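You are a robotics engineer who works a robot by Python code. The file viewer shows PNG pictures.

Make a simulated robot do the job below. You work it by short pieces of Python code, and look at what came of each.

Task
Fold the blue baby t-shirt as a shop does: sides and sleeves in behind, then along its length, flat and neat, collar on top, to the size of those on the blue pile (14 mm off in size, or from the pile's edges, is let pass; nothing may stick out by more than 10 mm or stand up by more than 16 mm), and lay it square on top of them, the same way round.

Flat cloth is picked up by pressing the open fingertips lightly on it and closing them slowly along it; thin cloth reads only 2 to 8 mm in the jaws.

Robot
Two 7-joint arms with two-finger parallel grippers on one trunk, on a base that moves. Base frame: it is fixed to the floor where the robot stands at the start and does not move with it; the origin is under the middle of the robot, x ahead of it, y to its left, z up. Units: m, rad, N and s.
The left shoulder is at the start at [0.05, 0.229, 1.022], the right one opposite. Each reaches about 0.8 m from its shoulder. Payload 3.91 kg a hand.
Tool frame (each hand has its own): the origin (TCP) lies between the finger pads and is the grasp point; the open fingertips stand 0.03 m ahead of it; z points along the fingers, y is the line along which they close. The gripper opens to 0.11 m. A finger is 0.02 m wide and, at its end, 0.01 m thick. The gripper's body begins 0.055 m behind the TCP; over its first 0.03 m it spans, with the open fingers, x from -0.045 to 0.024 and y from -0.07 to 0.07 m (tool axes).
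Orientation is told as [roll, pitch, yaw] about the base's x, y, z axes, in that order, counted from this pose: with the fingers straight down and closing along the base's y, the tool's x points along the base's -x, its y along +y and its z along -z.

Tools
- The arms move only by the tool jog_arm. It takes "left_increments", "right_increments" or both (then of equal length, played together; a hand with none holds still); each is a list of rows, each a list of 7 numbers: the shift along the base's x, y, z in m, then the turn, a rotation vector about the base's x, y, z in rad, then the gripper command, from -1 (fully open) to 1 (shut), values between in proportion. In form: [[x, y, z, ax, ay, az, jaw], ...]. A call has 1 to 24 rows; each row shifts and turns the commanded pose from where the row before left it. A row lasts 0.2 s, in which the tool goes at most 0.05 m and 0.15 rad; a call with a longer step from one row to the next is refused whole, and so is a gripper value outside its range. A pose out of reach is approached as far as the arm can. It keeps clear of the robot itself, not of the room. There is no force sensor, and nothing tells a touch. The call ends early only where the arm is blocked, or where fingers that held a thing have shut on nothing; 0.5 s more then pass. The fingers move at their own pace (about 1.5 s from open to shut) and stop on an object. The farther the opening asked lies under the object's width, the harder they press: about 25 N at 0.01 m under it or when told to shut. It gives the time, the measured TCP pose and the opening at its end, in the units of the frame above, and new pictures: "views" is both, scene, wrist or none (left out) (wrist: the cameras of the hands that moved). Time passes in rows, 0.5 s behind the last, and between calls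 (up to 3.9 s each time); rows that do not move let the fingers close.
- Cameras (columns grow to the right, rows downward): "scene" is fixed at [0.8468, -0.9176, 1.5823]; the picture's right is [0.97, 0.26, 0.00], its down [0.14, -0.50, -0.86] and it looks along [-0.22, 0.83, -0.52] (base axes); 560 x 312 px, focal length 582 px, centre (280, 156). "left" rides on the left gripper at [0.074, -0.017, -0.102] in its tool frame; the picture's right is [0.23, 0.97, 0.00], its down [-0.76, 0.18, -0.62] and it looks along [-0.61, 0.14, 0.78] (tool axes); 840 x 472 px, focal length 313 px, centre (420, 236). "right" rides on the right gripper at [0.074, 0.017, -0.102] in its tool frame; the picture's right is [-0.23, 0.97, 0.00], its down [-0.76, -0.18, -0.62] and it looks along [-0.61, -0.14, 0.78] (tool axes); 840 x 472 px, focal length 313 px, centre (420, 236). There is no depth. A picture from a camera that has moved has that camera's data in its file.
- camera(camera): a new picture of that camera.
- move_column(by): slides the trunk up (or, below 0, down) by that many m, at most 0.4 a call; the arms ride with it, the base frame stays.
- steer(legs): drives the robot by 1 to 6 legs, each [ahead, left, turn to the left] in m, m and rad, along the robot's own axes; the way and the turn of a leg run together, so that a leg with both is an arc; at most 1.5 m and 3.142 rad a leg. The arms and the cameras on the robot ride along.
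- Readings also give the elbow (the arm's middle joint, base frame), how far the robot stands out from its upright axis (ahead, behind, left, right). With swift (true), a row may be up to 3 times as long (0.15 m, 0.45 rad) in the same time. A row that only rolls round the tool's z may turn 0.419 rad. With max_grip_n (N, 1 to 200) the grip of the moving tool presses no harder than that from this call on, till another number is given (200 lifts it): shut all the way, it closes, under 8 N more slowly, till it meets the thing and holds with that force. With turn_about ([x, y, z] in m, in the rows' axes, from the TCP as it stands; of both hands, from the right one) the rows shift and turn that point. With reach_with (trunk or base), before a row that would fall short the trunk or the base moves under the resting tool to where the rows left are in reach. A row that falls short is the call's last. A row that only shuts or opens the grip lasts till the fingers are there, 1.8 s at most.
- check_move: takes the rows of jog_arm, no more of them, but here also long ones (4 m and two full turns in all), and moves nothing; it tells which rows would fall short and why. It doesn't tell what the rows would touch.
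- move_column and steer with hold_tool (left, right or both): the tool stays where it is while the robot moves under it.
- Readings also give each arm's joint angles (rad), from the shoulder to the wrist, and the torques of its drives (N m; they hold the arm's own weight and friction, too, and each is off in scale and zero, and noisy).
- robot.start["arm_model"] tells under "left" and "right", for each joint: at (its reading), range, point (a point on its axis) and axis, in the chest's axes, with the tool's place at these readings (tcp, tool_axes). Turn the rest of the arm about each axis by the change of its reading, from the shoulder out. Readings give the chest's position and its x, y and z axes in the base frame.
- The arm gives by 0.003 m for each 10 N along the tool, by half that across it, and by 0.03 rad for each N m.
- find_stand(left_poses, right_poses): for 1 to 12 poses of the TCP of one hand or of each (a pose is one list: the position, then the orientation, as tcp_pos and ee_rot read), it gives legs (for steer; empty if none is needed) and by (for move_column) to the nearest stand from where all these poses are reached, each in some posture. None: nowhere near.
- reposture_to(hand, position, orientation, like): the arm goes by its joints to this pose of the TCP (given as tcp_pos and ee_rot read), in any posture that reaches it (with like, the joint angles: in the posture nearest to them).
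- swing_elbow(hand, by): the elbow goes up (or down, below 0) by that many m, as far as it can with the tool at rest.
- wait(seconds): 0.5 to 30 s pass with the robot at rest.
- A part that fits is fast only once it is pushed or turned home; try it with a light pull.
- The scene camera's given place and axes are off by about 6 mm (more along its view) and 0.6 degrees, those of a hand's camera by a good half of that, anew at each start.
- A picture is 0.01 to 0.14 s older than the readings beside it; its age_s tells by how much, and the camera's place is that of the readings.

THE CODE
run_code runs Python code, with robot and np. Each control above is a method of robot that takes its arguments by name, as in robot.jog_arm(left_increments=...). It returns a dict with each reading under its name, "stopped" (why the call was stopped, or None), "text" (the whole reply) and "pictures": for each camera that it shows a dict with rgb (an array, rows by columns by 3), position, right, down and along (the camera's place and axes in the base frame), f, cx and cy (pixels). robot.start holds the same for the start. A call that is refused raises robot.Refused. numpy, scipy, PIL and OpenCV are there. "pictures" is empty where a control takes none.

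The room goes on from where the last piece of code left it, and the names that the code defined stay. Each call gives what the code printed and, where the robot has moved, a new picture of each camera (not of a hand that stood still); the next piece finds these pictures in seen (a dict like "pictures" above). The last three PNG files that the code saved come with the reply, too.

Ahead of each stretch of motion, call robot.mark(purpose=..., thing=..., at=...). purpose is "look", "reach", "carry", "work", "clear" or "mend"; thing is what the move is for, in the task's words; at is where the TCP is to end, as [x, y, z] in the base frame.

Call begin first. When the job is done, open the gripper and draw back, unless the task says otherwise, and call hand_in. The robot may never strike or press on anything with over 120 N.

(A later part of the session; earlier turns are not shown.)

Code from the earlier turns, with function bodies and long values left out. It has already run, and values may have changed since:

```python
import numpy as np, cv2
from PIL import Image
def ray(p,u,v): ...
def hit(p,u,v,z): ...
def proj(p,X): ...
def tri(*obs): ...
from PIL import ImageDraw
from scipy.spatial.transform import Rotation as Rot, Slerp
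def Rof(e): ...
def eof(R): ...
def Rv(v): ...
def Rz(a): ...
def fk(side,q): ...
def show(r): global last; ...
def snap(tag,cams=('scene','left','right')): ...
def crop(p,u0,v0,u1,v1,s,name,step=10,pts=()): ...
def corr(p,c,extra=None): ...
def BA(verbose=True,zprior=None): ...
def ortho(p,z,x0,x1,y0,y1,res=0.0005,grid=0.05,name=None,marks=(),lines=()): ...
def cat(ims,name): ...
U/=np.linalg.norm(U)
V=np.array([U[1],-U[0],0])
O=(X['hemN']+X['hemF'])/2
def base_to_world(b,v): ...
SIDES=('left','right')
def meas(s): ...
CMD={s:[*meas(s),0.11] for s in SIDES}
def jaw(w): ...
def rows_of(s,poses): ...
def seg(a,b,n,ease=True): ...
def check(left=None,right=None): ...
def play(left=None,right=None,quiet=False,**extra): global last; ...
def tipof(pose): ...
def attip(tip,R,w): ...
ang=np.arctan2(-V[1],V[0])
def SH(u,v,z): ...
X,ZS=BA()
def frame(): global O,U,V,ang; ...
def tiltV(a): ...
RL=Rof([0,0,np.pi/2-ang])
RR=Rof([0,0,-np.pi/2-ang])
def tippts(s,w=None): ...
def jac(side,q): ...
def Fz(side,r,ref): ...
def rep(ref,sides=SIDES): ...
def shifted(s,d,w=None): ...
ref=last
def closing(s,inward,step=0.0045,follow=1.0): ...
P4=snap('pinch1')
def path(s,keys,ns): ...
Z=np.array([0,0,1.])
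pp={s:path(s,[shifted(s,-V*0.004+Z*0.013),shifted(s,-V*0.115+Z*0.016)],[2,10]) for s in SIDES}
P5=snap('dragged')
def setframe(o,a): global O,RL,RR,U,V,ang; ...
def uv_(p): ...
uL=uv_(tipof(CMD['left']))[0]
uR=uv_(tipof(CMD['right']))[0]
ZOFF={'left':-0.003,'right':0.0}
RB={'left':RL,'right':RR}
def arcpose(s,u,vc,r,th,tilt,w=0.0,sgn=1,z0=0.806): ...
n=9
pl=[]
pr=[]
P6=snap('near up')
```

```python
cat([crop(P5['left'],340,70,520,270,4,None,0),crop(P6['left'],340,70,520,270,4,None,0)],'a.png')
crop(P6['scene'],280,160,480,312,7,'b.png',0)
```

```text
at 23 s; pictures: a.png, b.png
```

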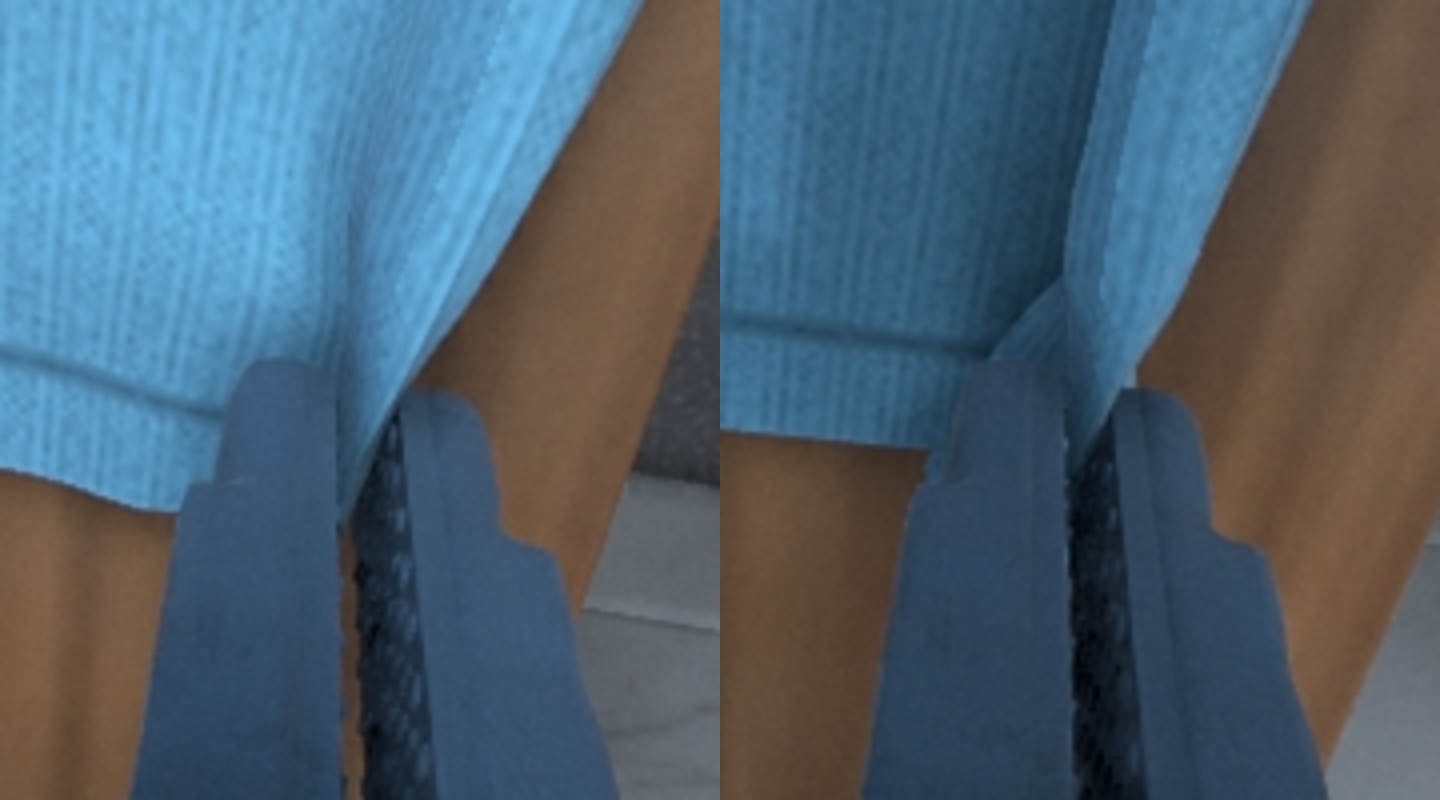

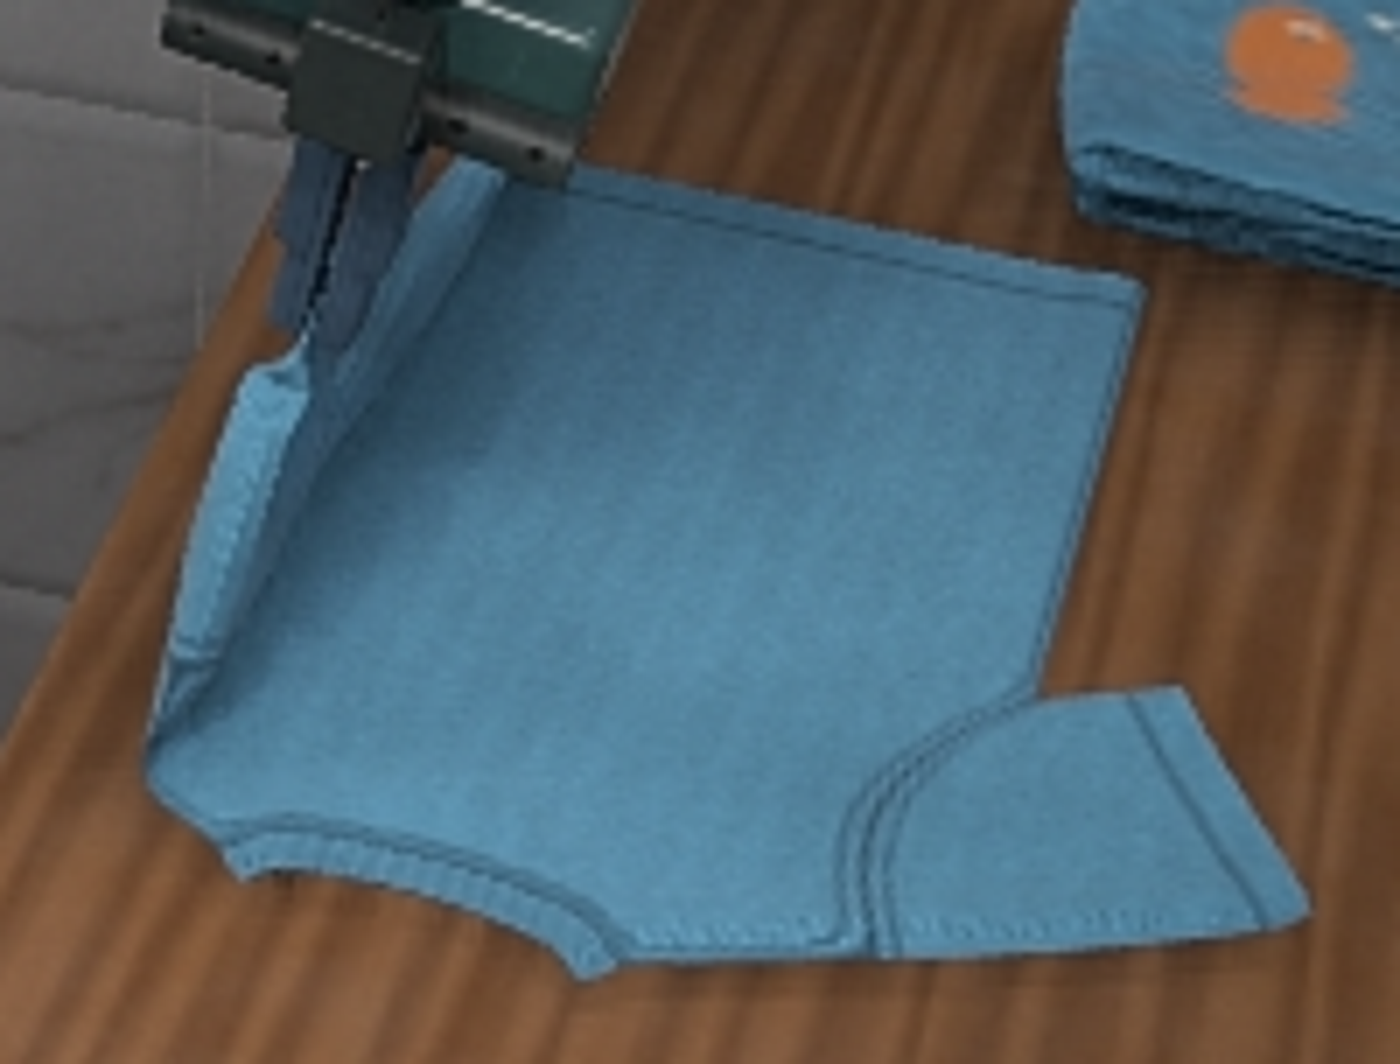

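```python
r=robot.steer(legs=[[0.18,0,0]],hold_tool='both');show(r)
for s in SIDES: print(s,meas(s)[0]-CMD[s][0],Rot.from_matrix(meas(s)[1]@CMD[s][1].T).as_rotvec())
P7=snap('stepped')
```

```text
t 27.6 stopped None base [0.3566, 0.0289, -0.061] chest [0.3599, 0.0296, 1.0218] out [0.44, 0.3, 0.5, 0.38]
left [0.727, 0.1927, 0.8613] [0.173, 0.0, 1.454] w 0.0038 elb [0.636, 0.4459, 1.1451]
   q [2.169, 0.764, -2.189, 2.079, -1.115, 1.312, -0.545] tau [10.61, -1.8, 4.53, -2.84, 0.19, 0.39, 0.08]
right [0.7044, -0.0412, 0.9397] [-0.171, 0.004, -1.686] w 0.0024 elb [0.6162, -0.3071, 1.2139]
   q [2.307, 0.356, -2.053, 1.894, -0.771, 1.281, -0.312] tau [8.14, 1.76, 7.27, -5.04, 0.22, 0.17, -0.03]
left [-0.0003  0.0004 -0.0002] [0.0004 0.003  0.0019]
right [-0.001  -0.0001  0.0005] [0.0041 0.0005 0.0035]
at 28 s; pictures: scene
```

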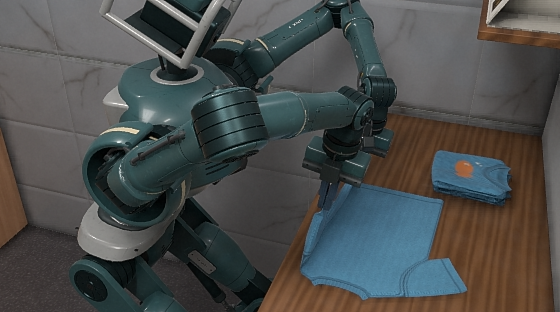

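```python
n=9;pl=[];pr=[]
for i in range(1,n+1):
    t=i/n;t=0.5*t+0.5*(3*t*t-2*t**3)
    tl=-0.17+(-0.6+0.17)*t
    pl.append(arcpose('left',uL,-0.07,0.029+(0.031-0.029)*t,1.65+(2.68-1.65)*t,tl))
    pr.append(arcpose('right',uR,-0.07,0.104+(0.105-0.104)*t,1.65+(2.97-1.65)*t,tl))
print(uv_(tipof(pl[-1])),uv_(tipof(pr[-1])))
check(pl,pr)
play(pl,pr)
P8=snap('near over')
def sview(p,c,z,name=None,res=0.0004,u=(-0.40,0.04),v=(-0.13,0.24),grid=0.025,vl=(-0.0745,0.0745)):
    # shirt-frame view: up = +V, left = +U
    p=corr(p,c);H=int((v[1]-v[0])/res);W=int((u[1]-u[0])/res)
    vs=v[1]-(np.arange(H)+.5)*res;us=u[1]-(np.arange(W)+.5)*res
    XX=O[None,None]+vs[:,None,None]*V+us[None,:,None]*U;XX[...,2]=z
    uv=proj(p,XX).astype(np.float32);uv[((XX-p['position'])@p['along'])<0.01]=-10
    im=Image.fromarray(cv2.remap(p['rgb'],uv[...,0]-.5,uv[...,1]-.5,cv2.INTER_CUBIC));d=ImageDraw.Draw(im,'RGBA')
    for x in np.arange(np.ceil(v[0]/grid)*grid,v[1],grid):
        r=(v[1]-x)/res;d.line([(0,r),(W,r)],fill=(255,255,0,50));d.text((2,r+1),'%.3f'%x,fill=(255,255,0,255))
    for y in np.arange(np.ceil(u[0]/grid)*grid,u[1],grid):
        cc=(u[1]-y)/res;d.line([(cc,0),(cc,H)],fill=(255,255,0,50));d.text((cc+2,2),'%.3f'%y,fill=(255,255,0,255))
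    for x in vl: r=(v[1]-x)/res;d.line([(0,r),(W,r)],fill=(255,0,0,130))
    if name: im.save(name)
    return im
sview(P8['scene'],'scene',0.806,'a.png')
cat([sview(P8['left'],'left',0.807,u=(-0.15,0.04),v=(-0.13,0.15)),sview(P8['right'],'right',0.807,u=(-0.40,-0.12),v=(-0.13,0.15))],'b.png')
```

```text
[-0.0213 -0.0422  0.8168] [-0.2556  0.0335  0.8239]
every row is in reach
t 30.2 stopped None base [0.3565, 0.0289, -0.061] chest [0.3595, 0.0295, 1.0213] out [0.62, 0.3, 0.46, 0.33]
left [0.7632, 0.1883, 0.8416] [0.601, -0.003, 1.454] w 0.0035 elb [0.6898, 0.3909, 1.106]
   q [1.929, 0.564, -2.164, 1.599, -0.831, 1.616, -0.819] tau [13.84, -0.66, 4.42, -2.25, 0.26, 0.58, 0.16]
right [0.8099, -0.0547, 0.8488] [-0.597, 0.008, -1.688] w 0.0024 elb [0.6939, -0.253, 1.0911]
   q [1.831, 0.162, -2.115, 1.127, -0.651, 1.651, -0.754] tau [11.38, -0.25, 6.84, -3.74, 0.28, 0.41, 0.1]
left meas-cmd [-0.0012  0.0004  0.    ] [0.003 0.001 0.002]
right meas-cmd [-0.0019 -0.001   0.0001] [ 0.008 -0.004  0.001]
at 30 s; pictures: scene, right, left, a.png, b.png
```

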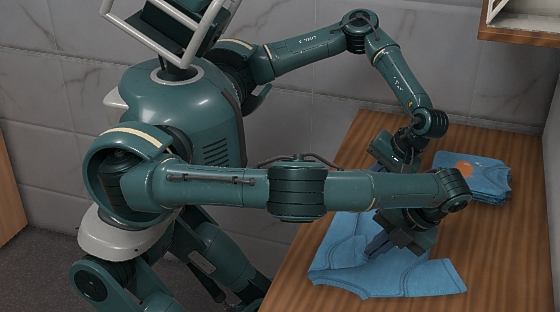

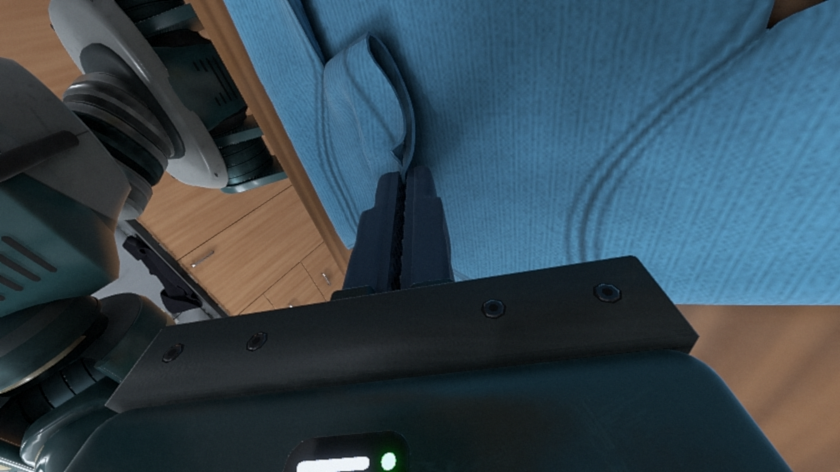

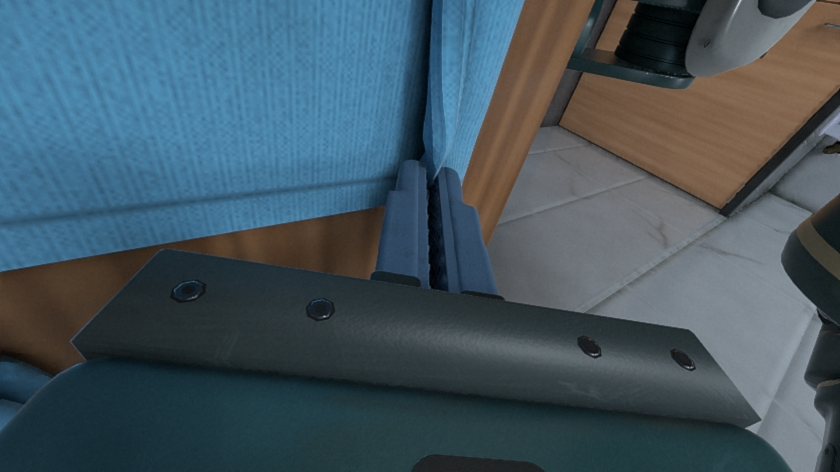

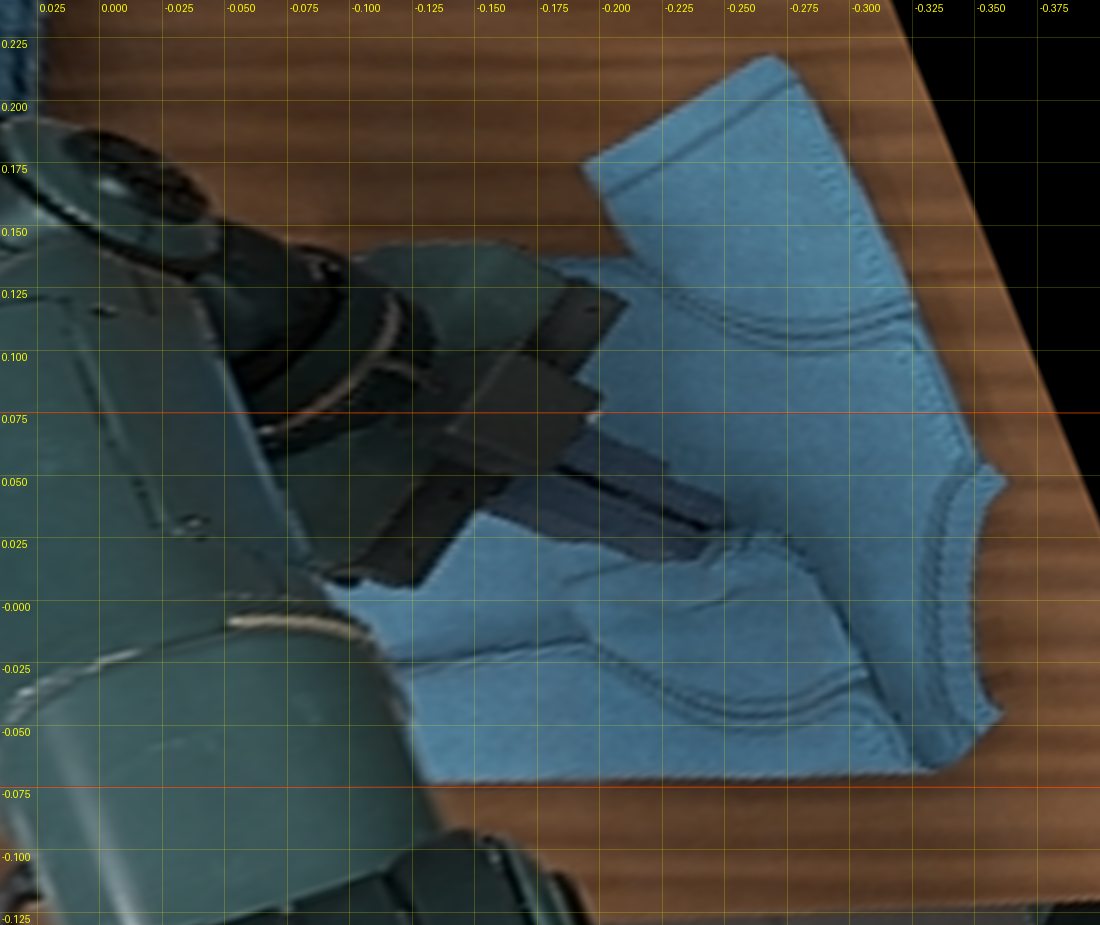

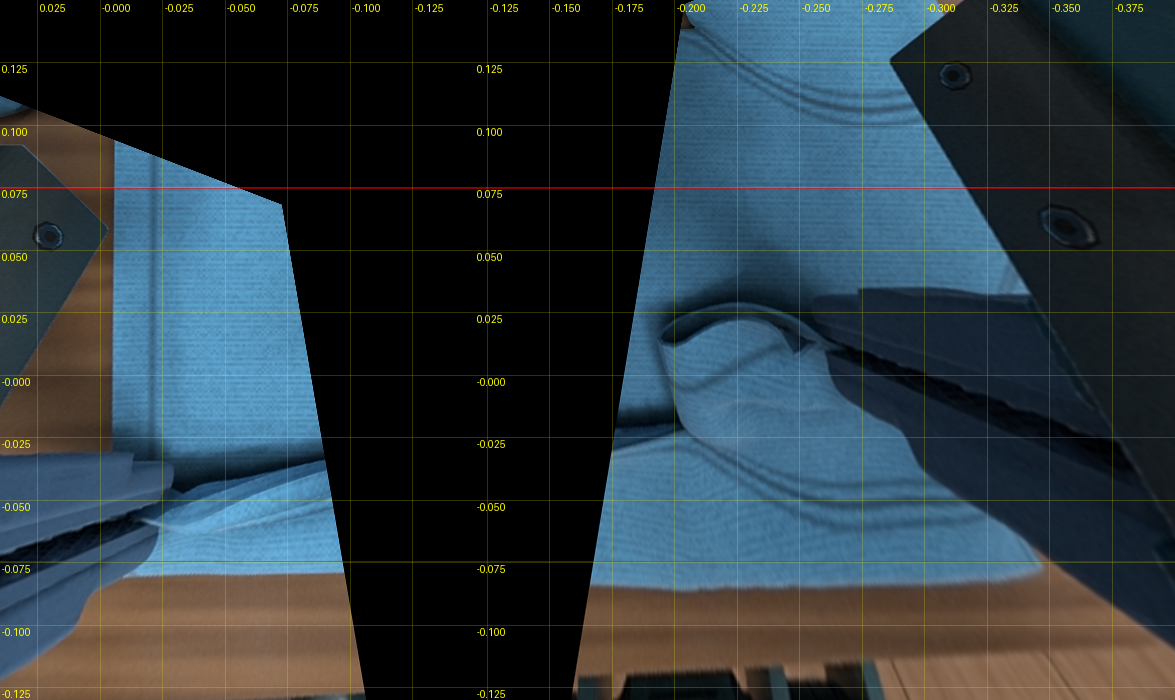

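```python
cat([crop(P8['left'],360,0,540,240,4,None,0),crop(P8['right'],260,0,480,240,4,None,0)],'a.png')
```

```text
at 30 s; pictures: a.png
```

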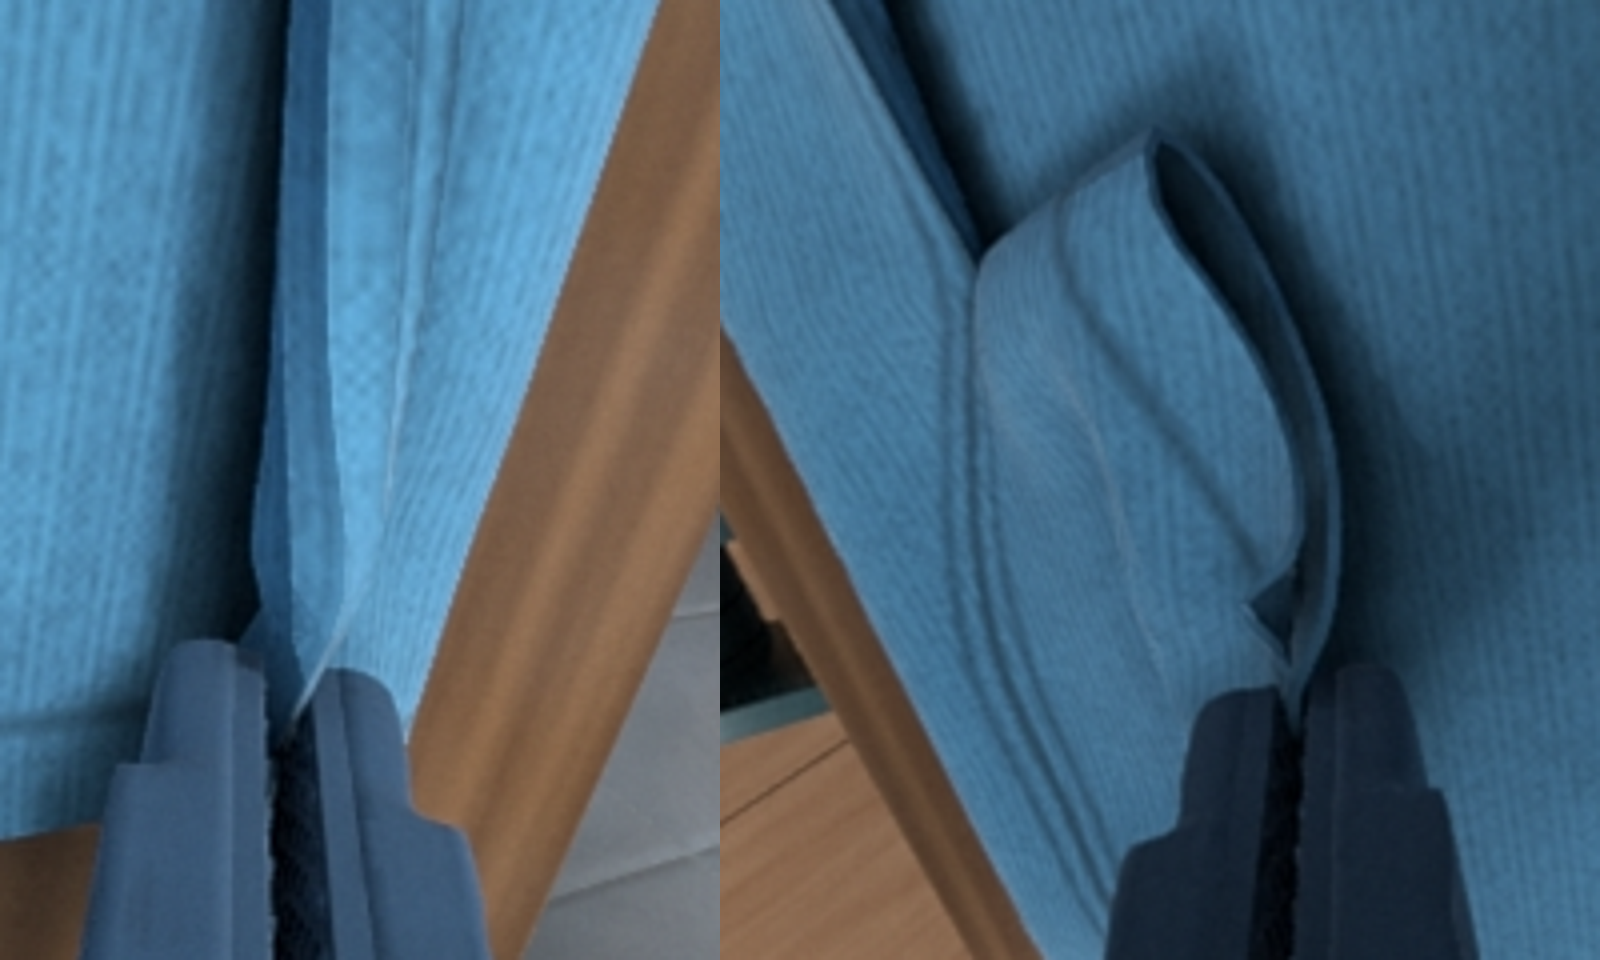

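```python
def opened(s,pose,w,still):
    # open so that the finger on the 'still' side (a world direction) keeps its place
    p,R,_=pose;y=R[:,1]*np.sign(R[:,1]@still)
    return [p-y*(w-0.004)/2,R,w]
kl=shifted('left',V*0.005-Z*0.002);kr=shifted('right',-Z*0.005)
ol=opened('left',kl,0.022,V);orr=opened('right',kr,0.022,V)
ol[0]=ol[0]+V*0.004;orr[0]=orr[0]+V*0.004
robot.mark(purpose='clear',thing='near side of the blue baby t-shirt',at=[float(x) for x in orr[0]])
play(path('left',[kl,ol],[2,3]),path('right',[kr,orr],[2,3]))
P9=snap('near open')
cat([crop(P9['left'],340,0,560,240,4,None,0),crop(P9['right'],260,0,480,240,4,None,0)],'a.png')
```

```text
t 31.6 stopped None base [0.3565, 0.0289, -0.061] chest [0.3596, 0.0296, 1.0213] out [0.62, 0.3, 0.46, 0.34]
left [0.7658, 0.1879, 0.8448] [0.606, 0.0, 1.454] w 0.0217 elb [0.6901, 0.39, 1.1059]
   q [1.927, 0.56, -2.157, 1.583, -0.824, 1.632, -0.824] tau [13.89, -0.44, 4.48, -2.41, 0.32, 0.64, 0.14]
right [0.807, -0.0534, 0.8492] [-0.597, 0.005, -1.688] w 0.0213 elb [0.6939, -0.2538, 1.0921]
   q [1.834, 0.166, -2.112, 1.143, -0.653, 1.646, -0.742] tau [11.71, 0.96, 7.15, -3.21, 0.28, 0.31, 0.03]
left meas-cmd [-0.0001  0.0002  0.0002] [0.001 0.006 0.002]
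right meas-cmd [-0.0014 -0.0001  0.0004] [ 0.005 -0.004  0.001]
at 32 s; pictures: scene, right, left, a.png
```

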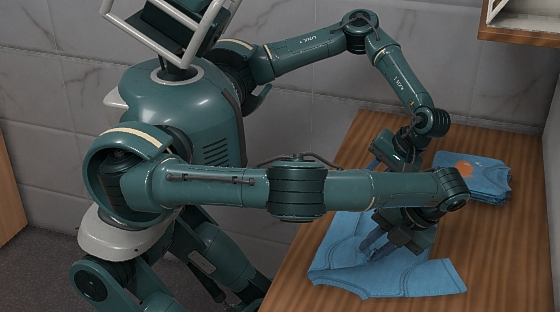

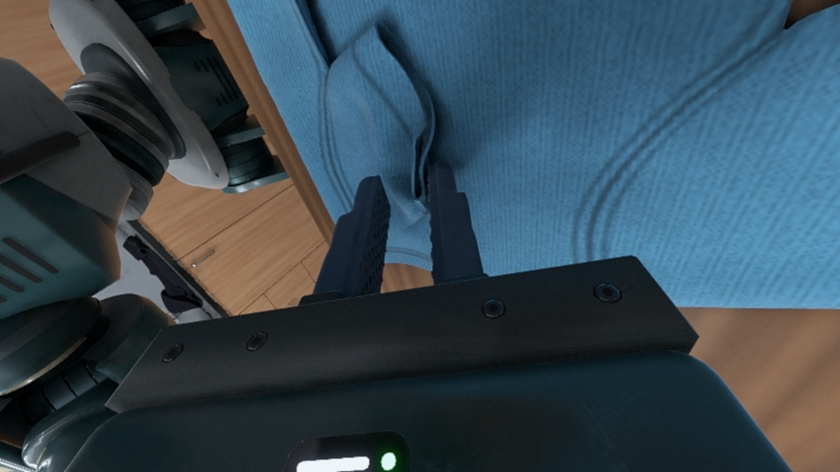

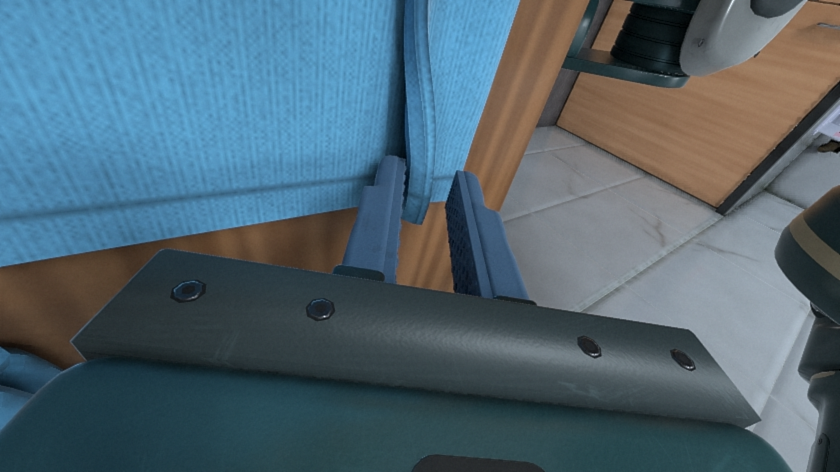

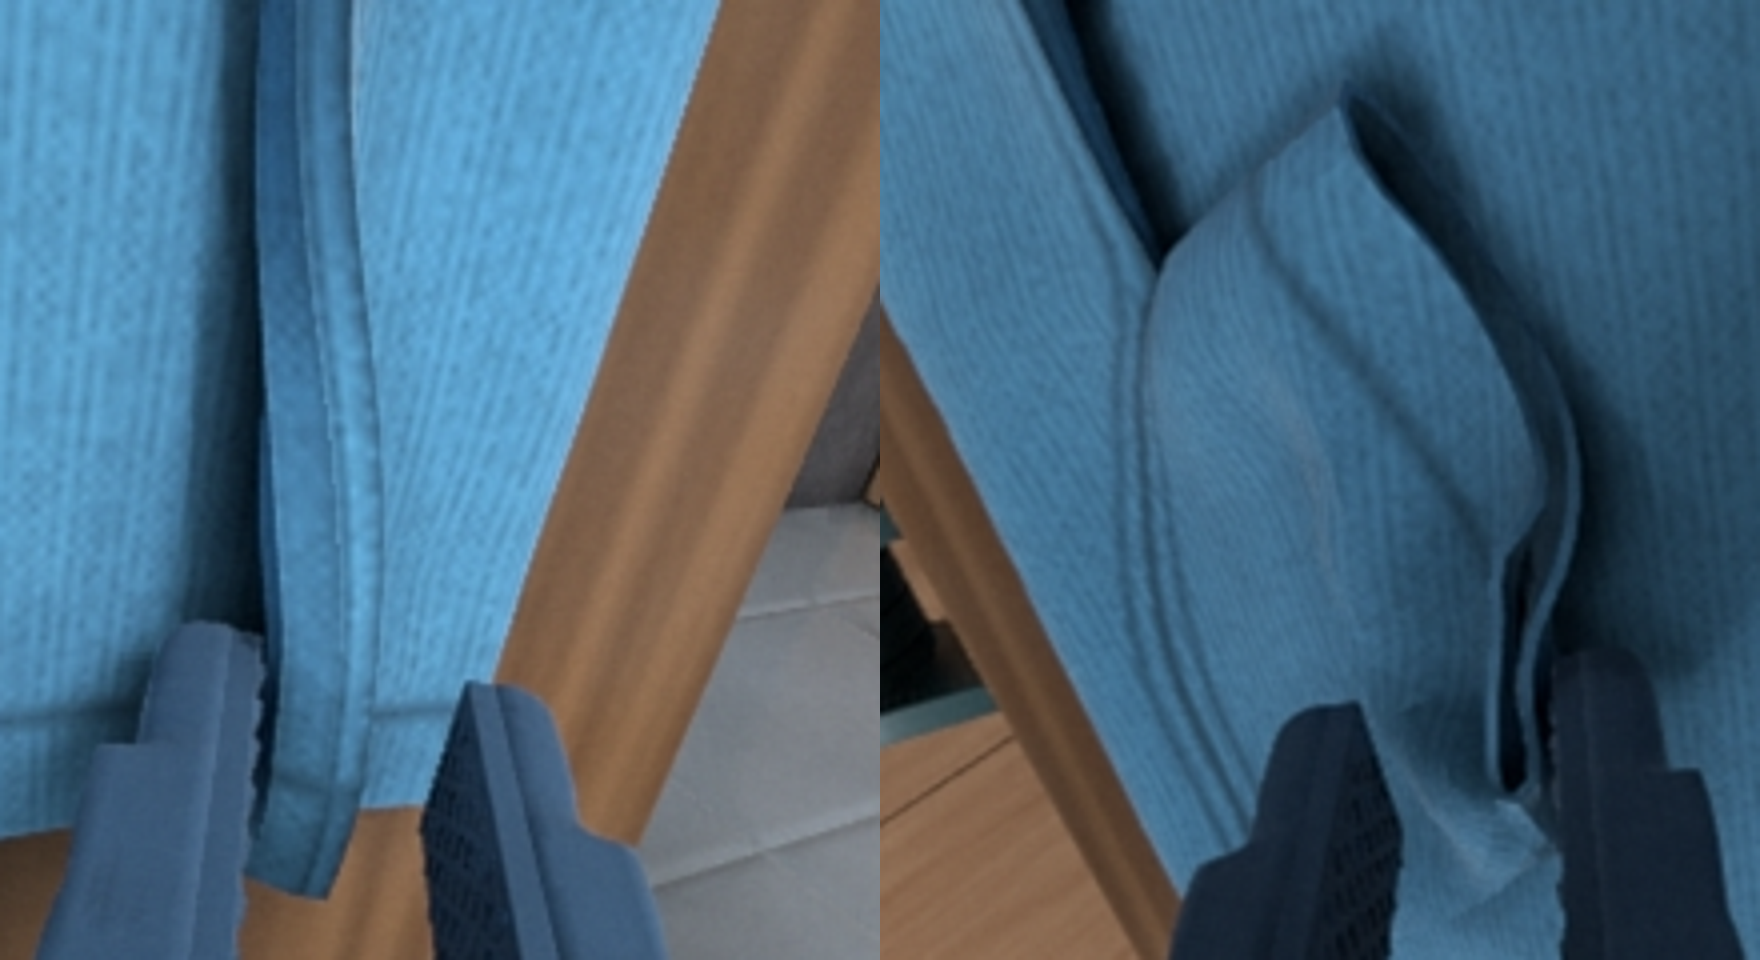

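```python
fL=SH(-0.020,0.135-0.009,0.804);fR=SH(-0.259,0.218-0.013,0.804)
robot.mark(purpose='reach',thing='far side of the blue baby t-shirt (hem corner and sleeve)',at=[float(x) for x in fR+Z*0.03])
kl=shifted('left',V*0.04+Z*0.010);kr=shifted('right',V*0.04+Z*0.010)
hl=attip(fL+Z*0.075-V*0.01,tiltV(-0.06)@RL,0.036);hr=attip(fR+Z*0.075-V*0.01,tiltV(-0.06)@RR,0.036)
pl=path('left',[kl,hl],[4,7]);pr=path('right',[kr,hr],[4,7])
check(pl+seg(hl,attip(fL,hl[1],0.036),3),pr+seg(hr,attip(fR,hr[1],0.036),3))
play(pl,pr)
P10=snap('near done')
sview(P10['scene'],'scene',0.806,'a.png')
cat([sview(P10['left'],'left',0.807,u=(-0.15,0.04)),sview(P10['right'],'right',0.807,u=(-0.40,-0.12))],'b.png')
```

```text
every row is in reach
t 34.5 stopped None base [0.3565, 0.0289, -0.061] chest [0.3596, 0.0295, 1.0215] out [0.66, 0.3, 0.43, 0.3]
left [0.9062, 0.1722, 0.9097] [0.059, 0.0, 1.452] w 0.0357 elb [0.6889, 0.361, 1.1421]
   q [2.044, 0.459, -2.115, 1.314, -1.038, 1.443, -0.941] tau [15.21, -0.4, 4.28, -3.32, -0.08, 0.38, 0.05]
right [0.956, -0.0743, 0.9102] [-0.061, 0.0, -1.688] w 0.0353 elb [0.6949, -0.2021, 1.1068]
   q [1.883, -0.005, -2.126, 0.653, -0.908, 1.559, -0.969] tau [12.4, 1.75, 4.34, -4.62, 0.12, 0.07, 0.07]
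left meas-cmd [-0.0004  0.      0.0008] [-0.    -0.001 -0.   ]
right meas-cmd [-0.0007  0.0002  0.0013] [0.    0.001 0.001]
at 35 s; pictures: scene, right, left, a.png, b.png
```

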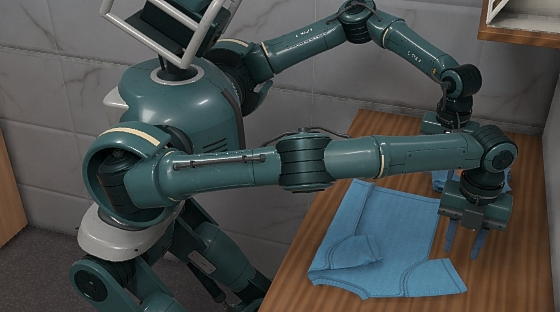

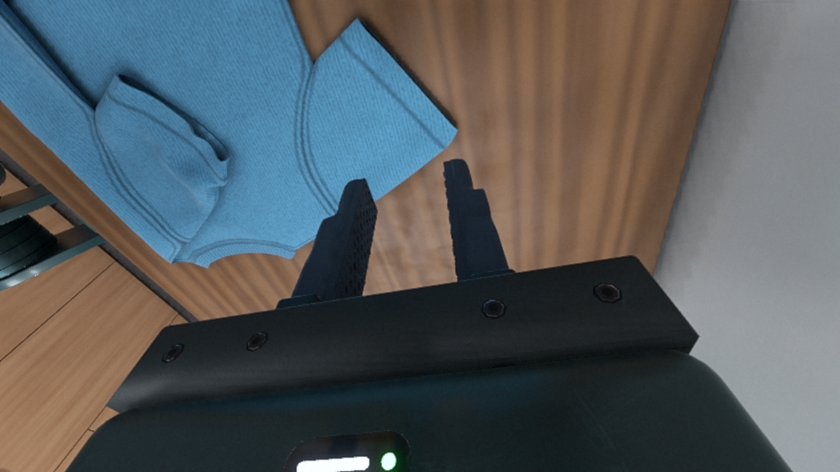

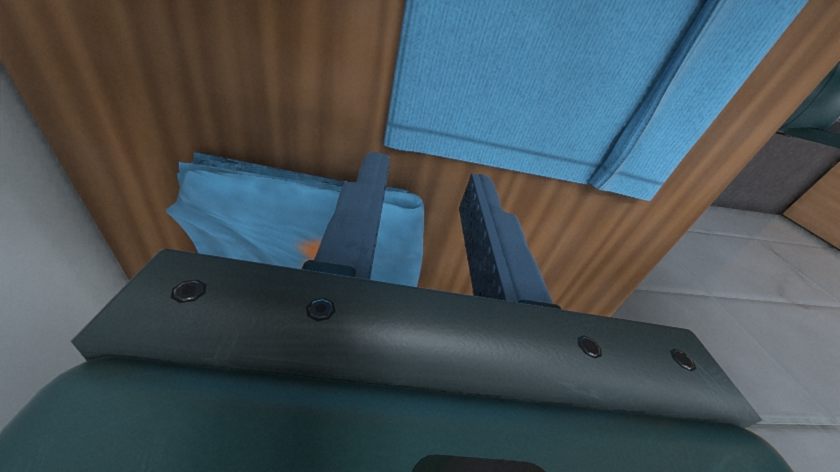

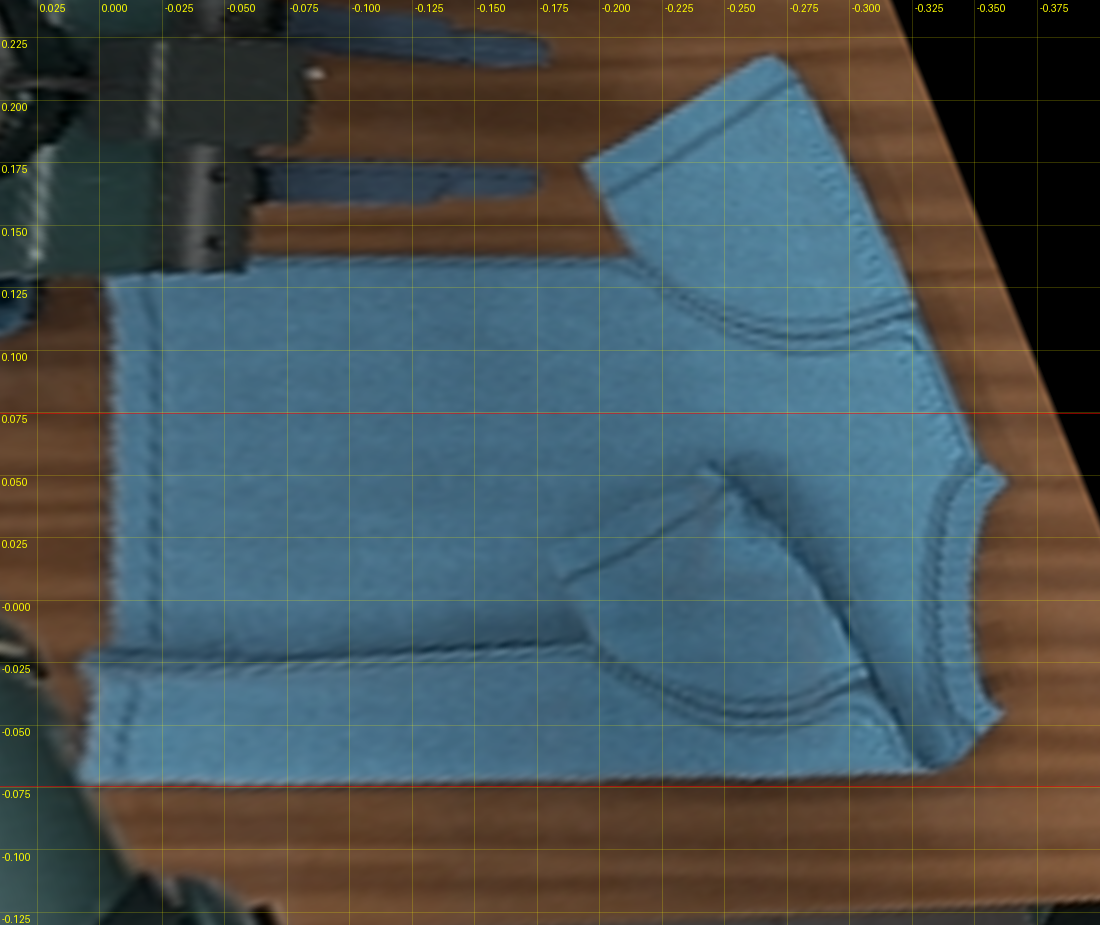

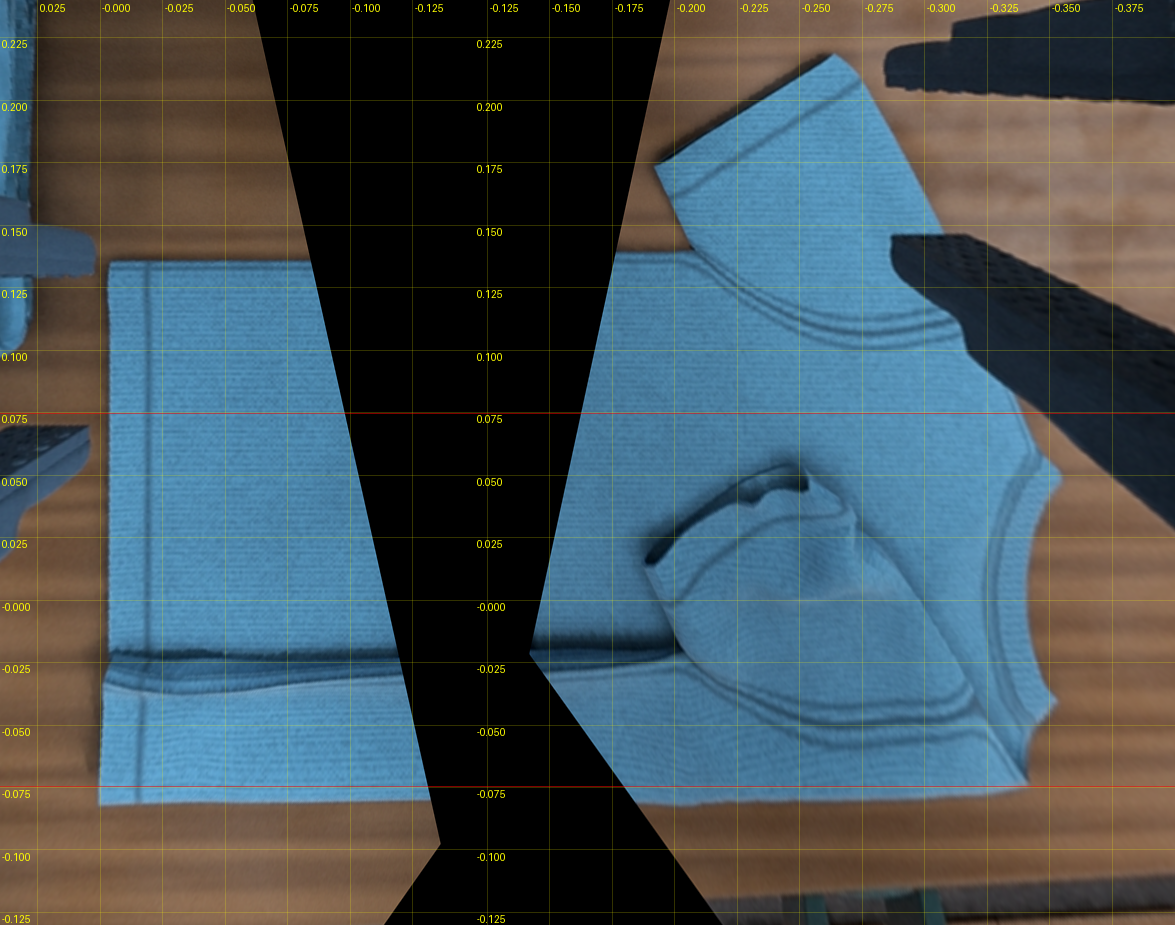

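```python
fL=SH(-0.021,0.136-0.009,0.804);fR=SH(-0.258,0.218-0.013,0.804)
def onz(p,z): return np.array([p[0],p[1],z])
pl=path('left',[attip(onz(fL,0.808),hl[1],0.036),attip(onz(fL,0.798),hl[1],0.036)],[4,3])
pr=path('right',[attip(onz(fR,0.810),hr[1],0.036),attip(onz(fR,0.8005),hr[1],0.036)],[4,3])
ref=last
play(pl,pr,quiet=True);rep(ref)
```

```text
left tip z cmd 0.7980 meas 0.7986 d [-0.0002  0.0003  0.0006] Fz 0.6 [14.45, -0.94, 4.37, -3.59, 0.0, 0.31, 0.06] w 0.0357
right tip z cmd 0.8005 meas 0.8018 d [-0.0008 -0.0004  0.0013] Fz -0.1 [12.45, 1.35, 3.94, -4.98, 0.11, 0.16, -0.01] w 0.0353
at 36 s; pictures: scene, right, left
```

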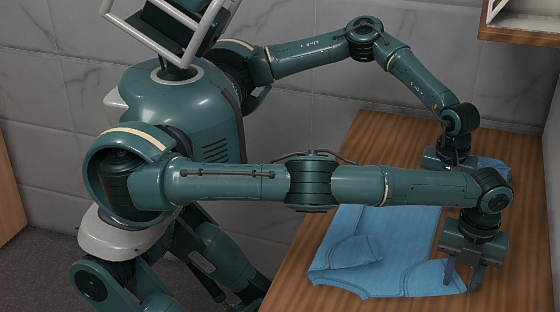

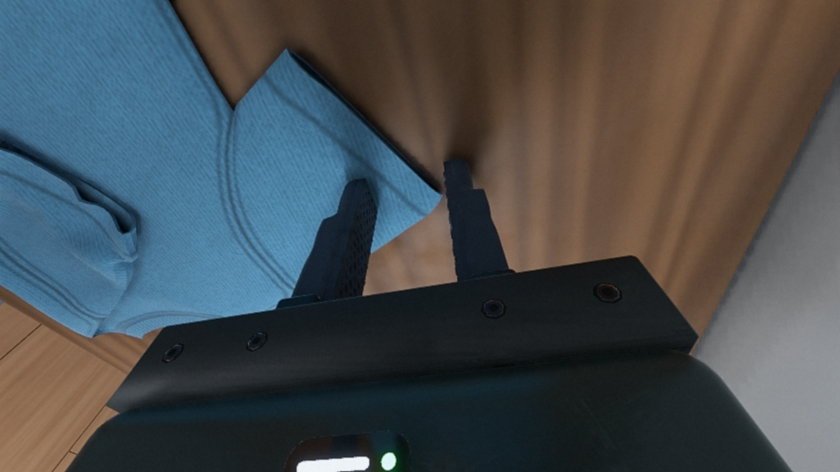

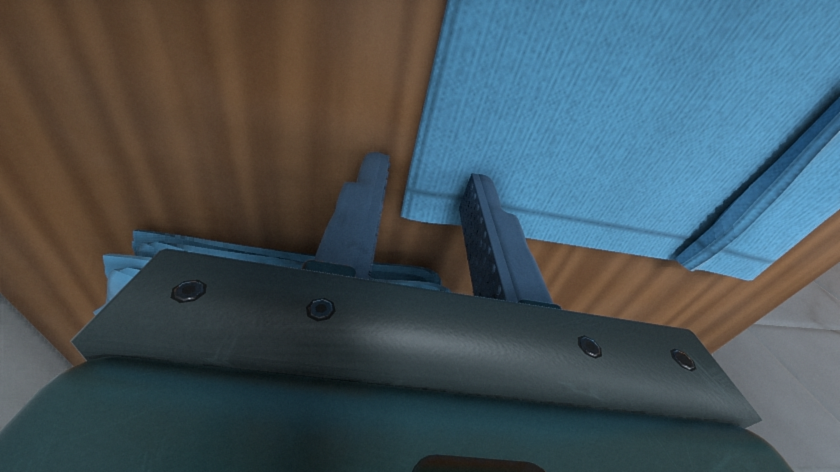

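```python
ref=last
play([shifted('left',-Z*0.0025)],[shifted('right',-Z*0.0025)],quiet=True);rep(ref)
def dz(s): return (meas(s)[0]-CMD[s][0])[2]
if dz('left')>0.002 and dz('right')>0.0026:
    play(closing('left',-V),closing('right',-V));rep(ref)
    P11=snap('pinch2')
    cat([crop(P11['left'],320,90,540,290,4,None,0),crop(P11['right'],300,90,520,290,4,None,0)],'a.png')
```

```text
left tip z cmd 0.7955 meas 0.7984 d [-0.0004  0.0002  0.0029] Fz 4.0 [12.64, -0.82, 3.44, -2.64, -0.06, 0.08, 0.17] w 0.0357
right tip z cmd 0.7980 meas 0.8015 d [-0.0009 -0.0004  0.0035] Fz 4.5 [10.59, 1.14, 2.89, -3.64, 0.02, -0.03, 0.12] w 0.0353
t 44.0 stopped None base [0.3565, 0.0289, -0.061] chest [0.359, 0.0297, 1.0215] out [0.66, 0.3, 0.43, 0.3]
left [0.9024, 0.1713, 0.8287] [0.057, 0.005, 1.452] w 0.0046 elb [0.7009, 0.3641, 1.1058]
   q [1.913, 0.471, -2.149, 1.37, -1.127, 1.288, -0.899] tau [12.32, -0.62, 2.83, -2.27, 0.05, 0.53, 0.12]
right [0.9505, -0.0731, 0.8318] [-0.059, 0.005, -1.684] w 0.0032 elb [0.7009, -0.212, 1.0791]
   q [1.794, 0.024, -2.19, 0.766, -0.918, 1.384, -0.929] tau [10.36, 0.76, 3.52, -3.84, -0.03, 0.18, 0.04]
left meas-cmd [ 0.0004 -0.0004  0.0033] [-0.005 -0.002 -0.   ]
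right meas-cmd [-0.0009 -0.0003  0.0039] [ 0.005 -0.002  0.005]
left tip z cmd 0.7955 meas 0.7987 d [ 0.0004 -0.0004  0.0033] Fz 5.4 [12.32, -0.62, 2.83, -2.27, 0.05, 0.53, 0.12] w 0.0046
right tip z cmd 0.7980 meas 0.8019 d [-0.0009 -0.0003  0.0039] Fz 4.1 [10.36, 0.76, 3.52, -3.84, -0.03, 0.18, 0.04] w 0.0032
at 44 s; pictures: scene, right, left, a.png
```

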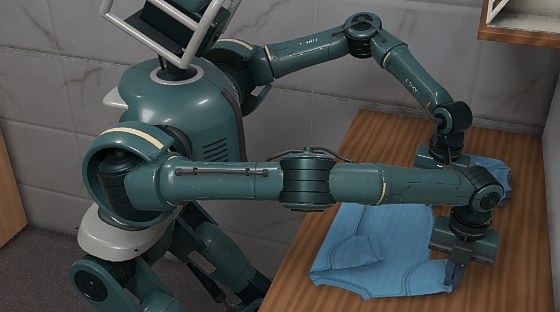

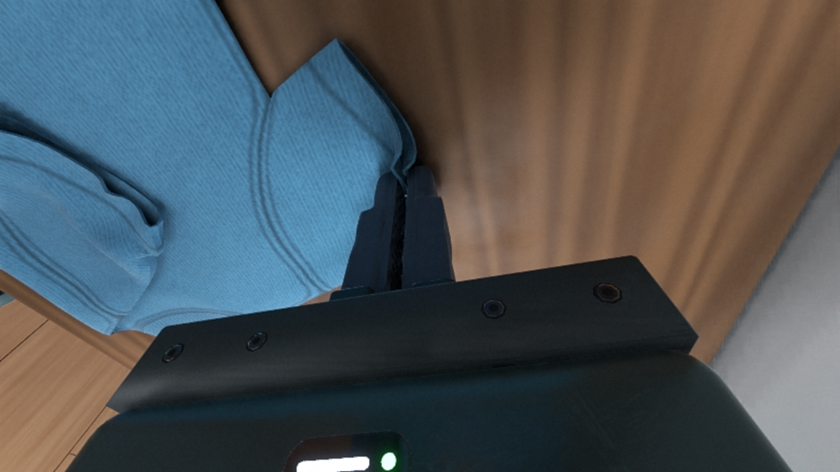

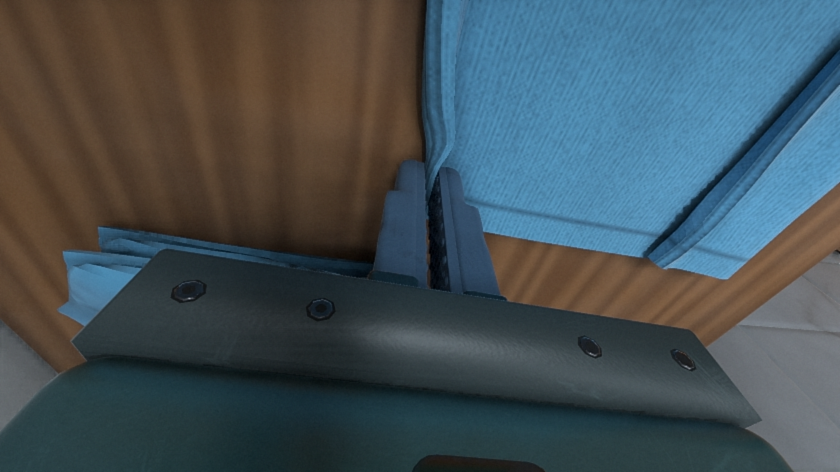

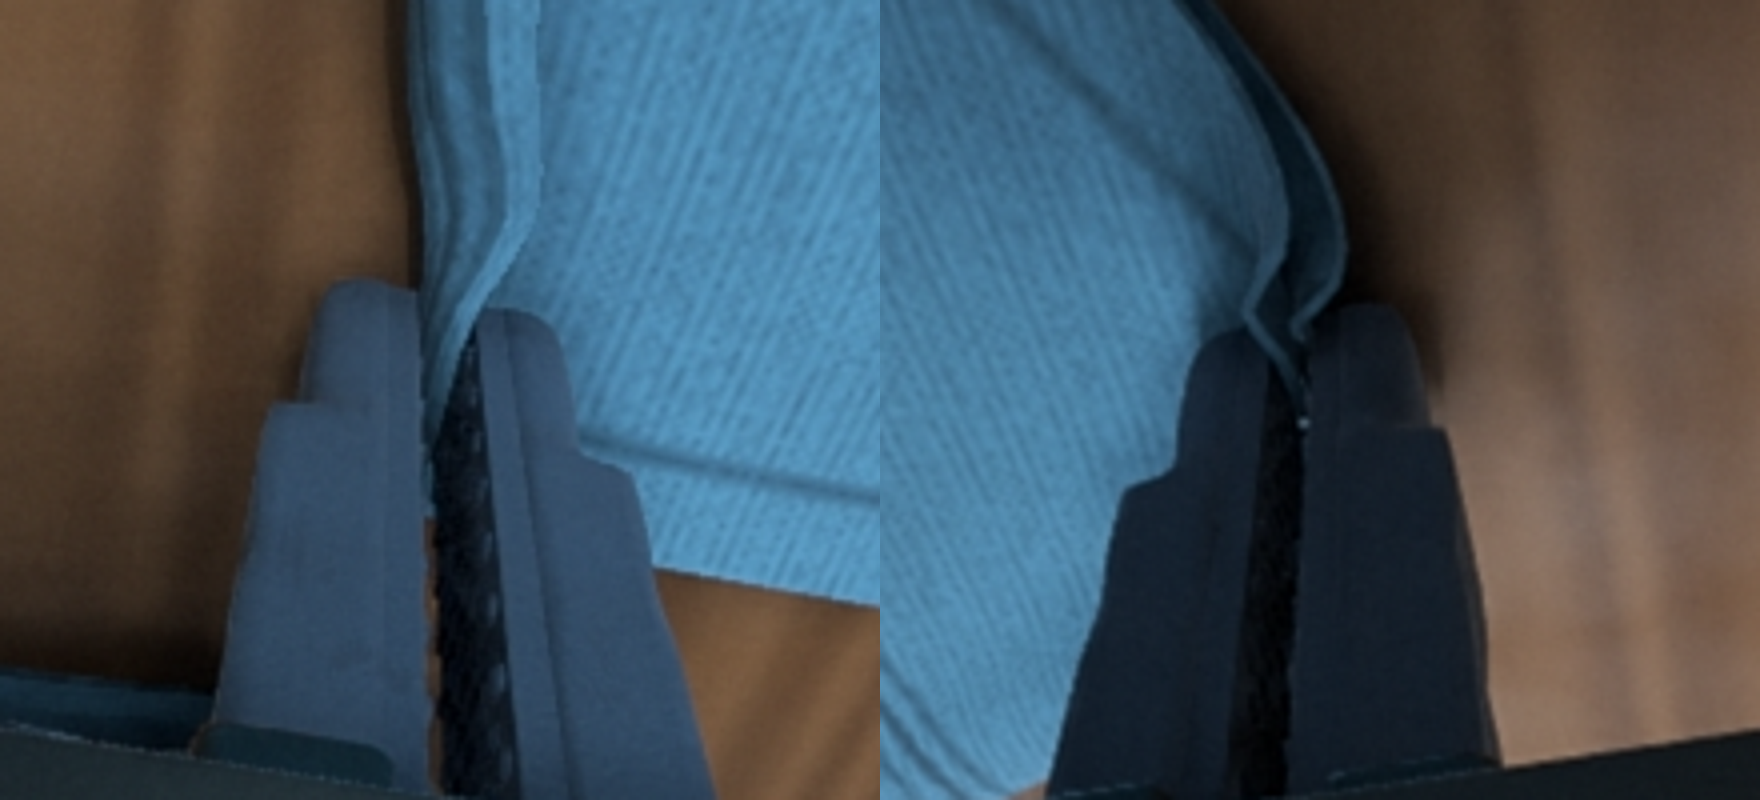

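```python
sview(P11['scene'],'scene',0.806,'a.png')
cat([sview(P11['left'],'left',0.807,u=(-0.15,0.04)),sview(P11['right'],'right',0.807,u=(-0.40,-0.12))],'b.png')
for s in SIDES: print(s,uv_(tipof(meas(s))))
```

```text
left [-0.0215  0.112   0.7987]
right [-0.2582  0.1887  0.8019]
at 44 s; pictures: a.png, b.png
```

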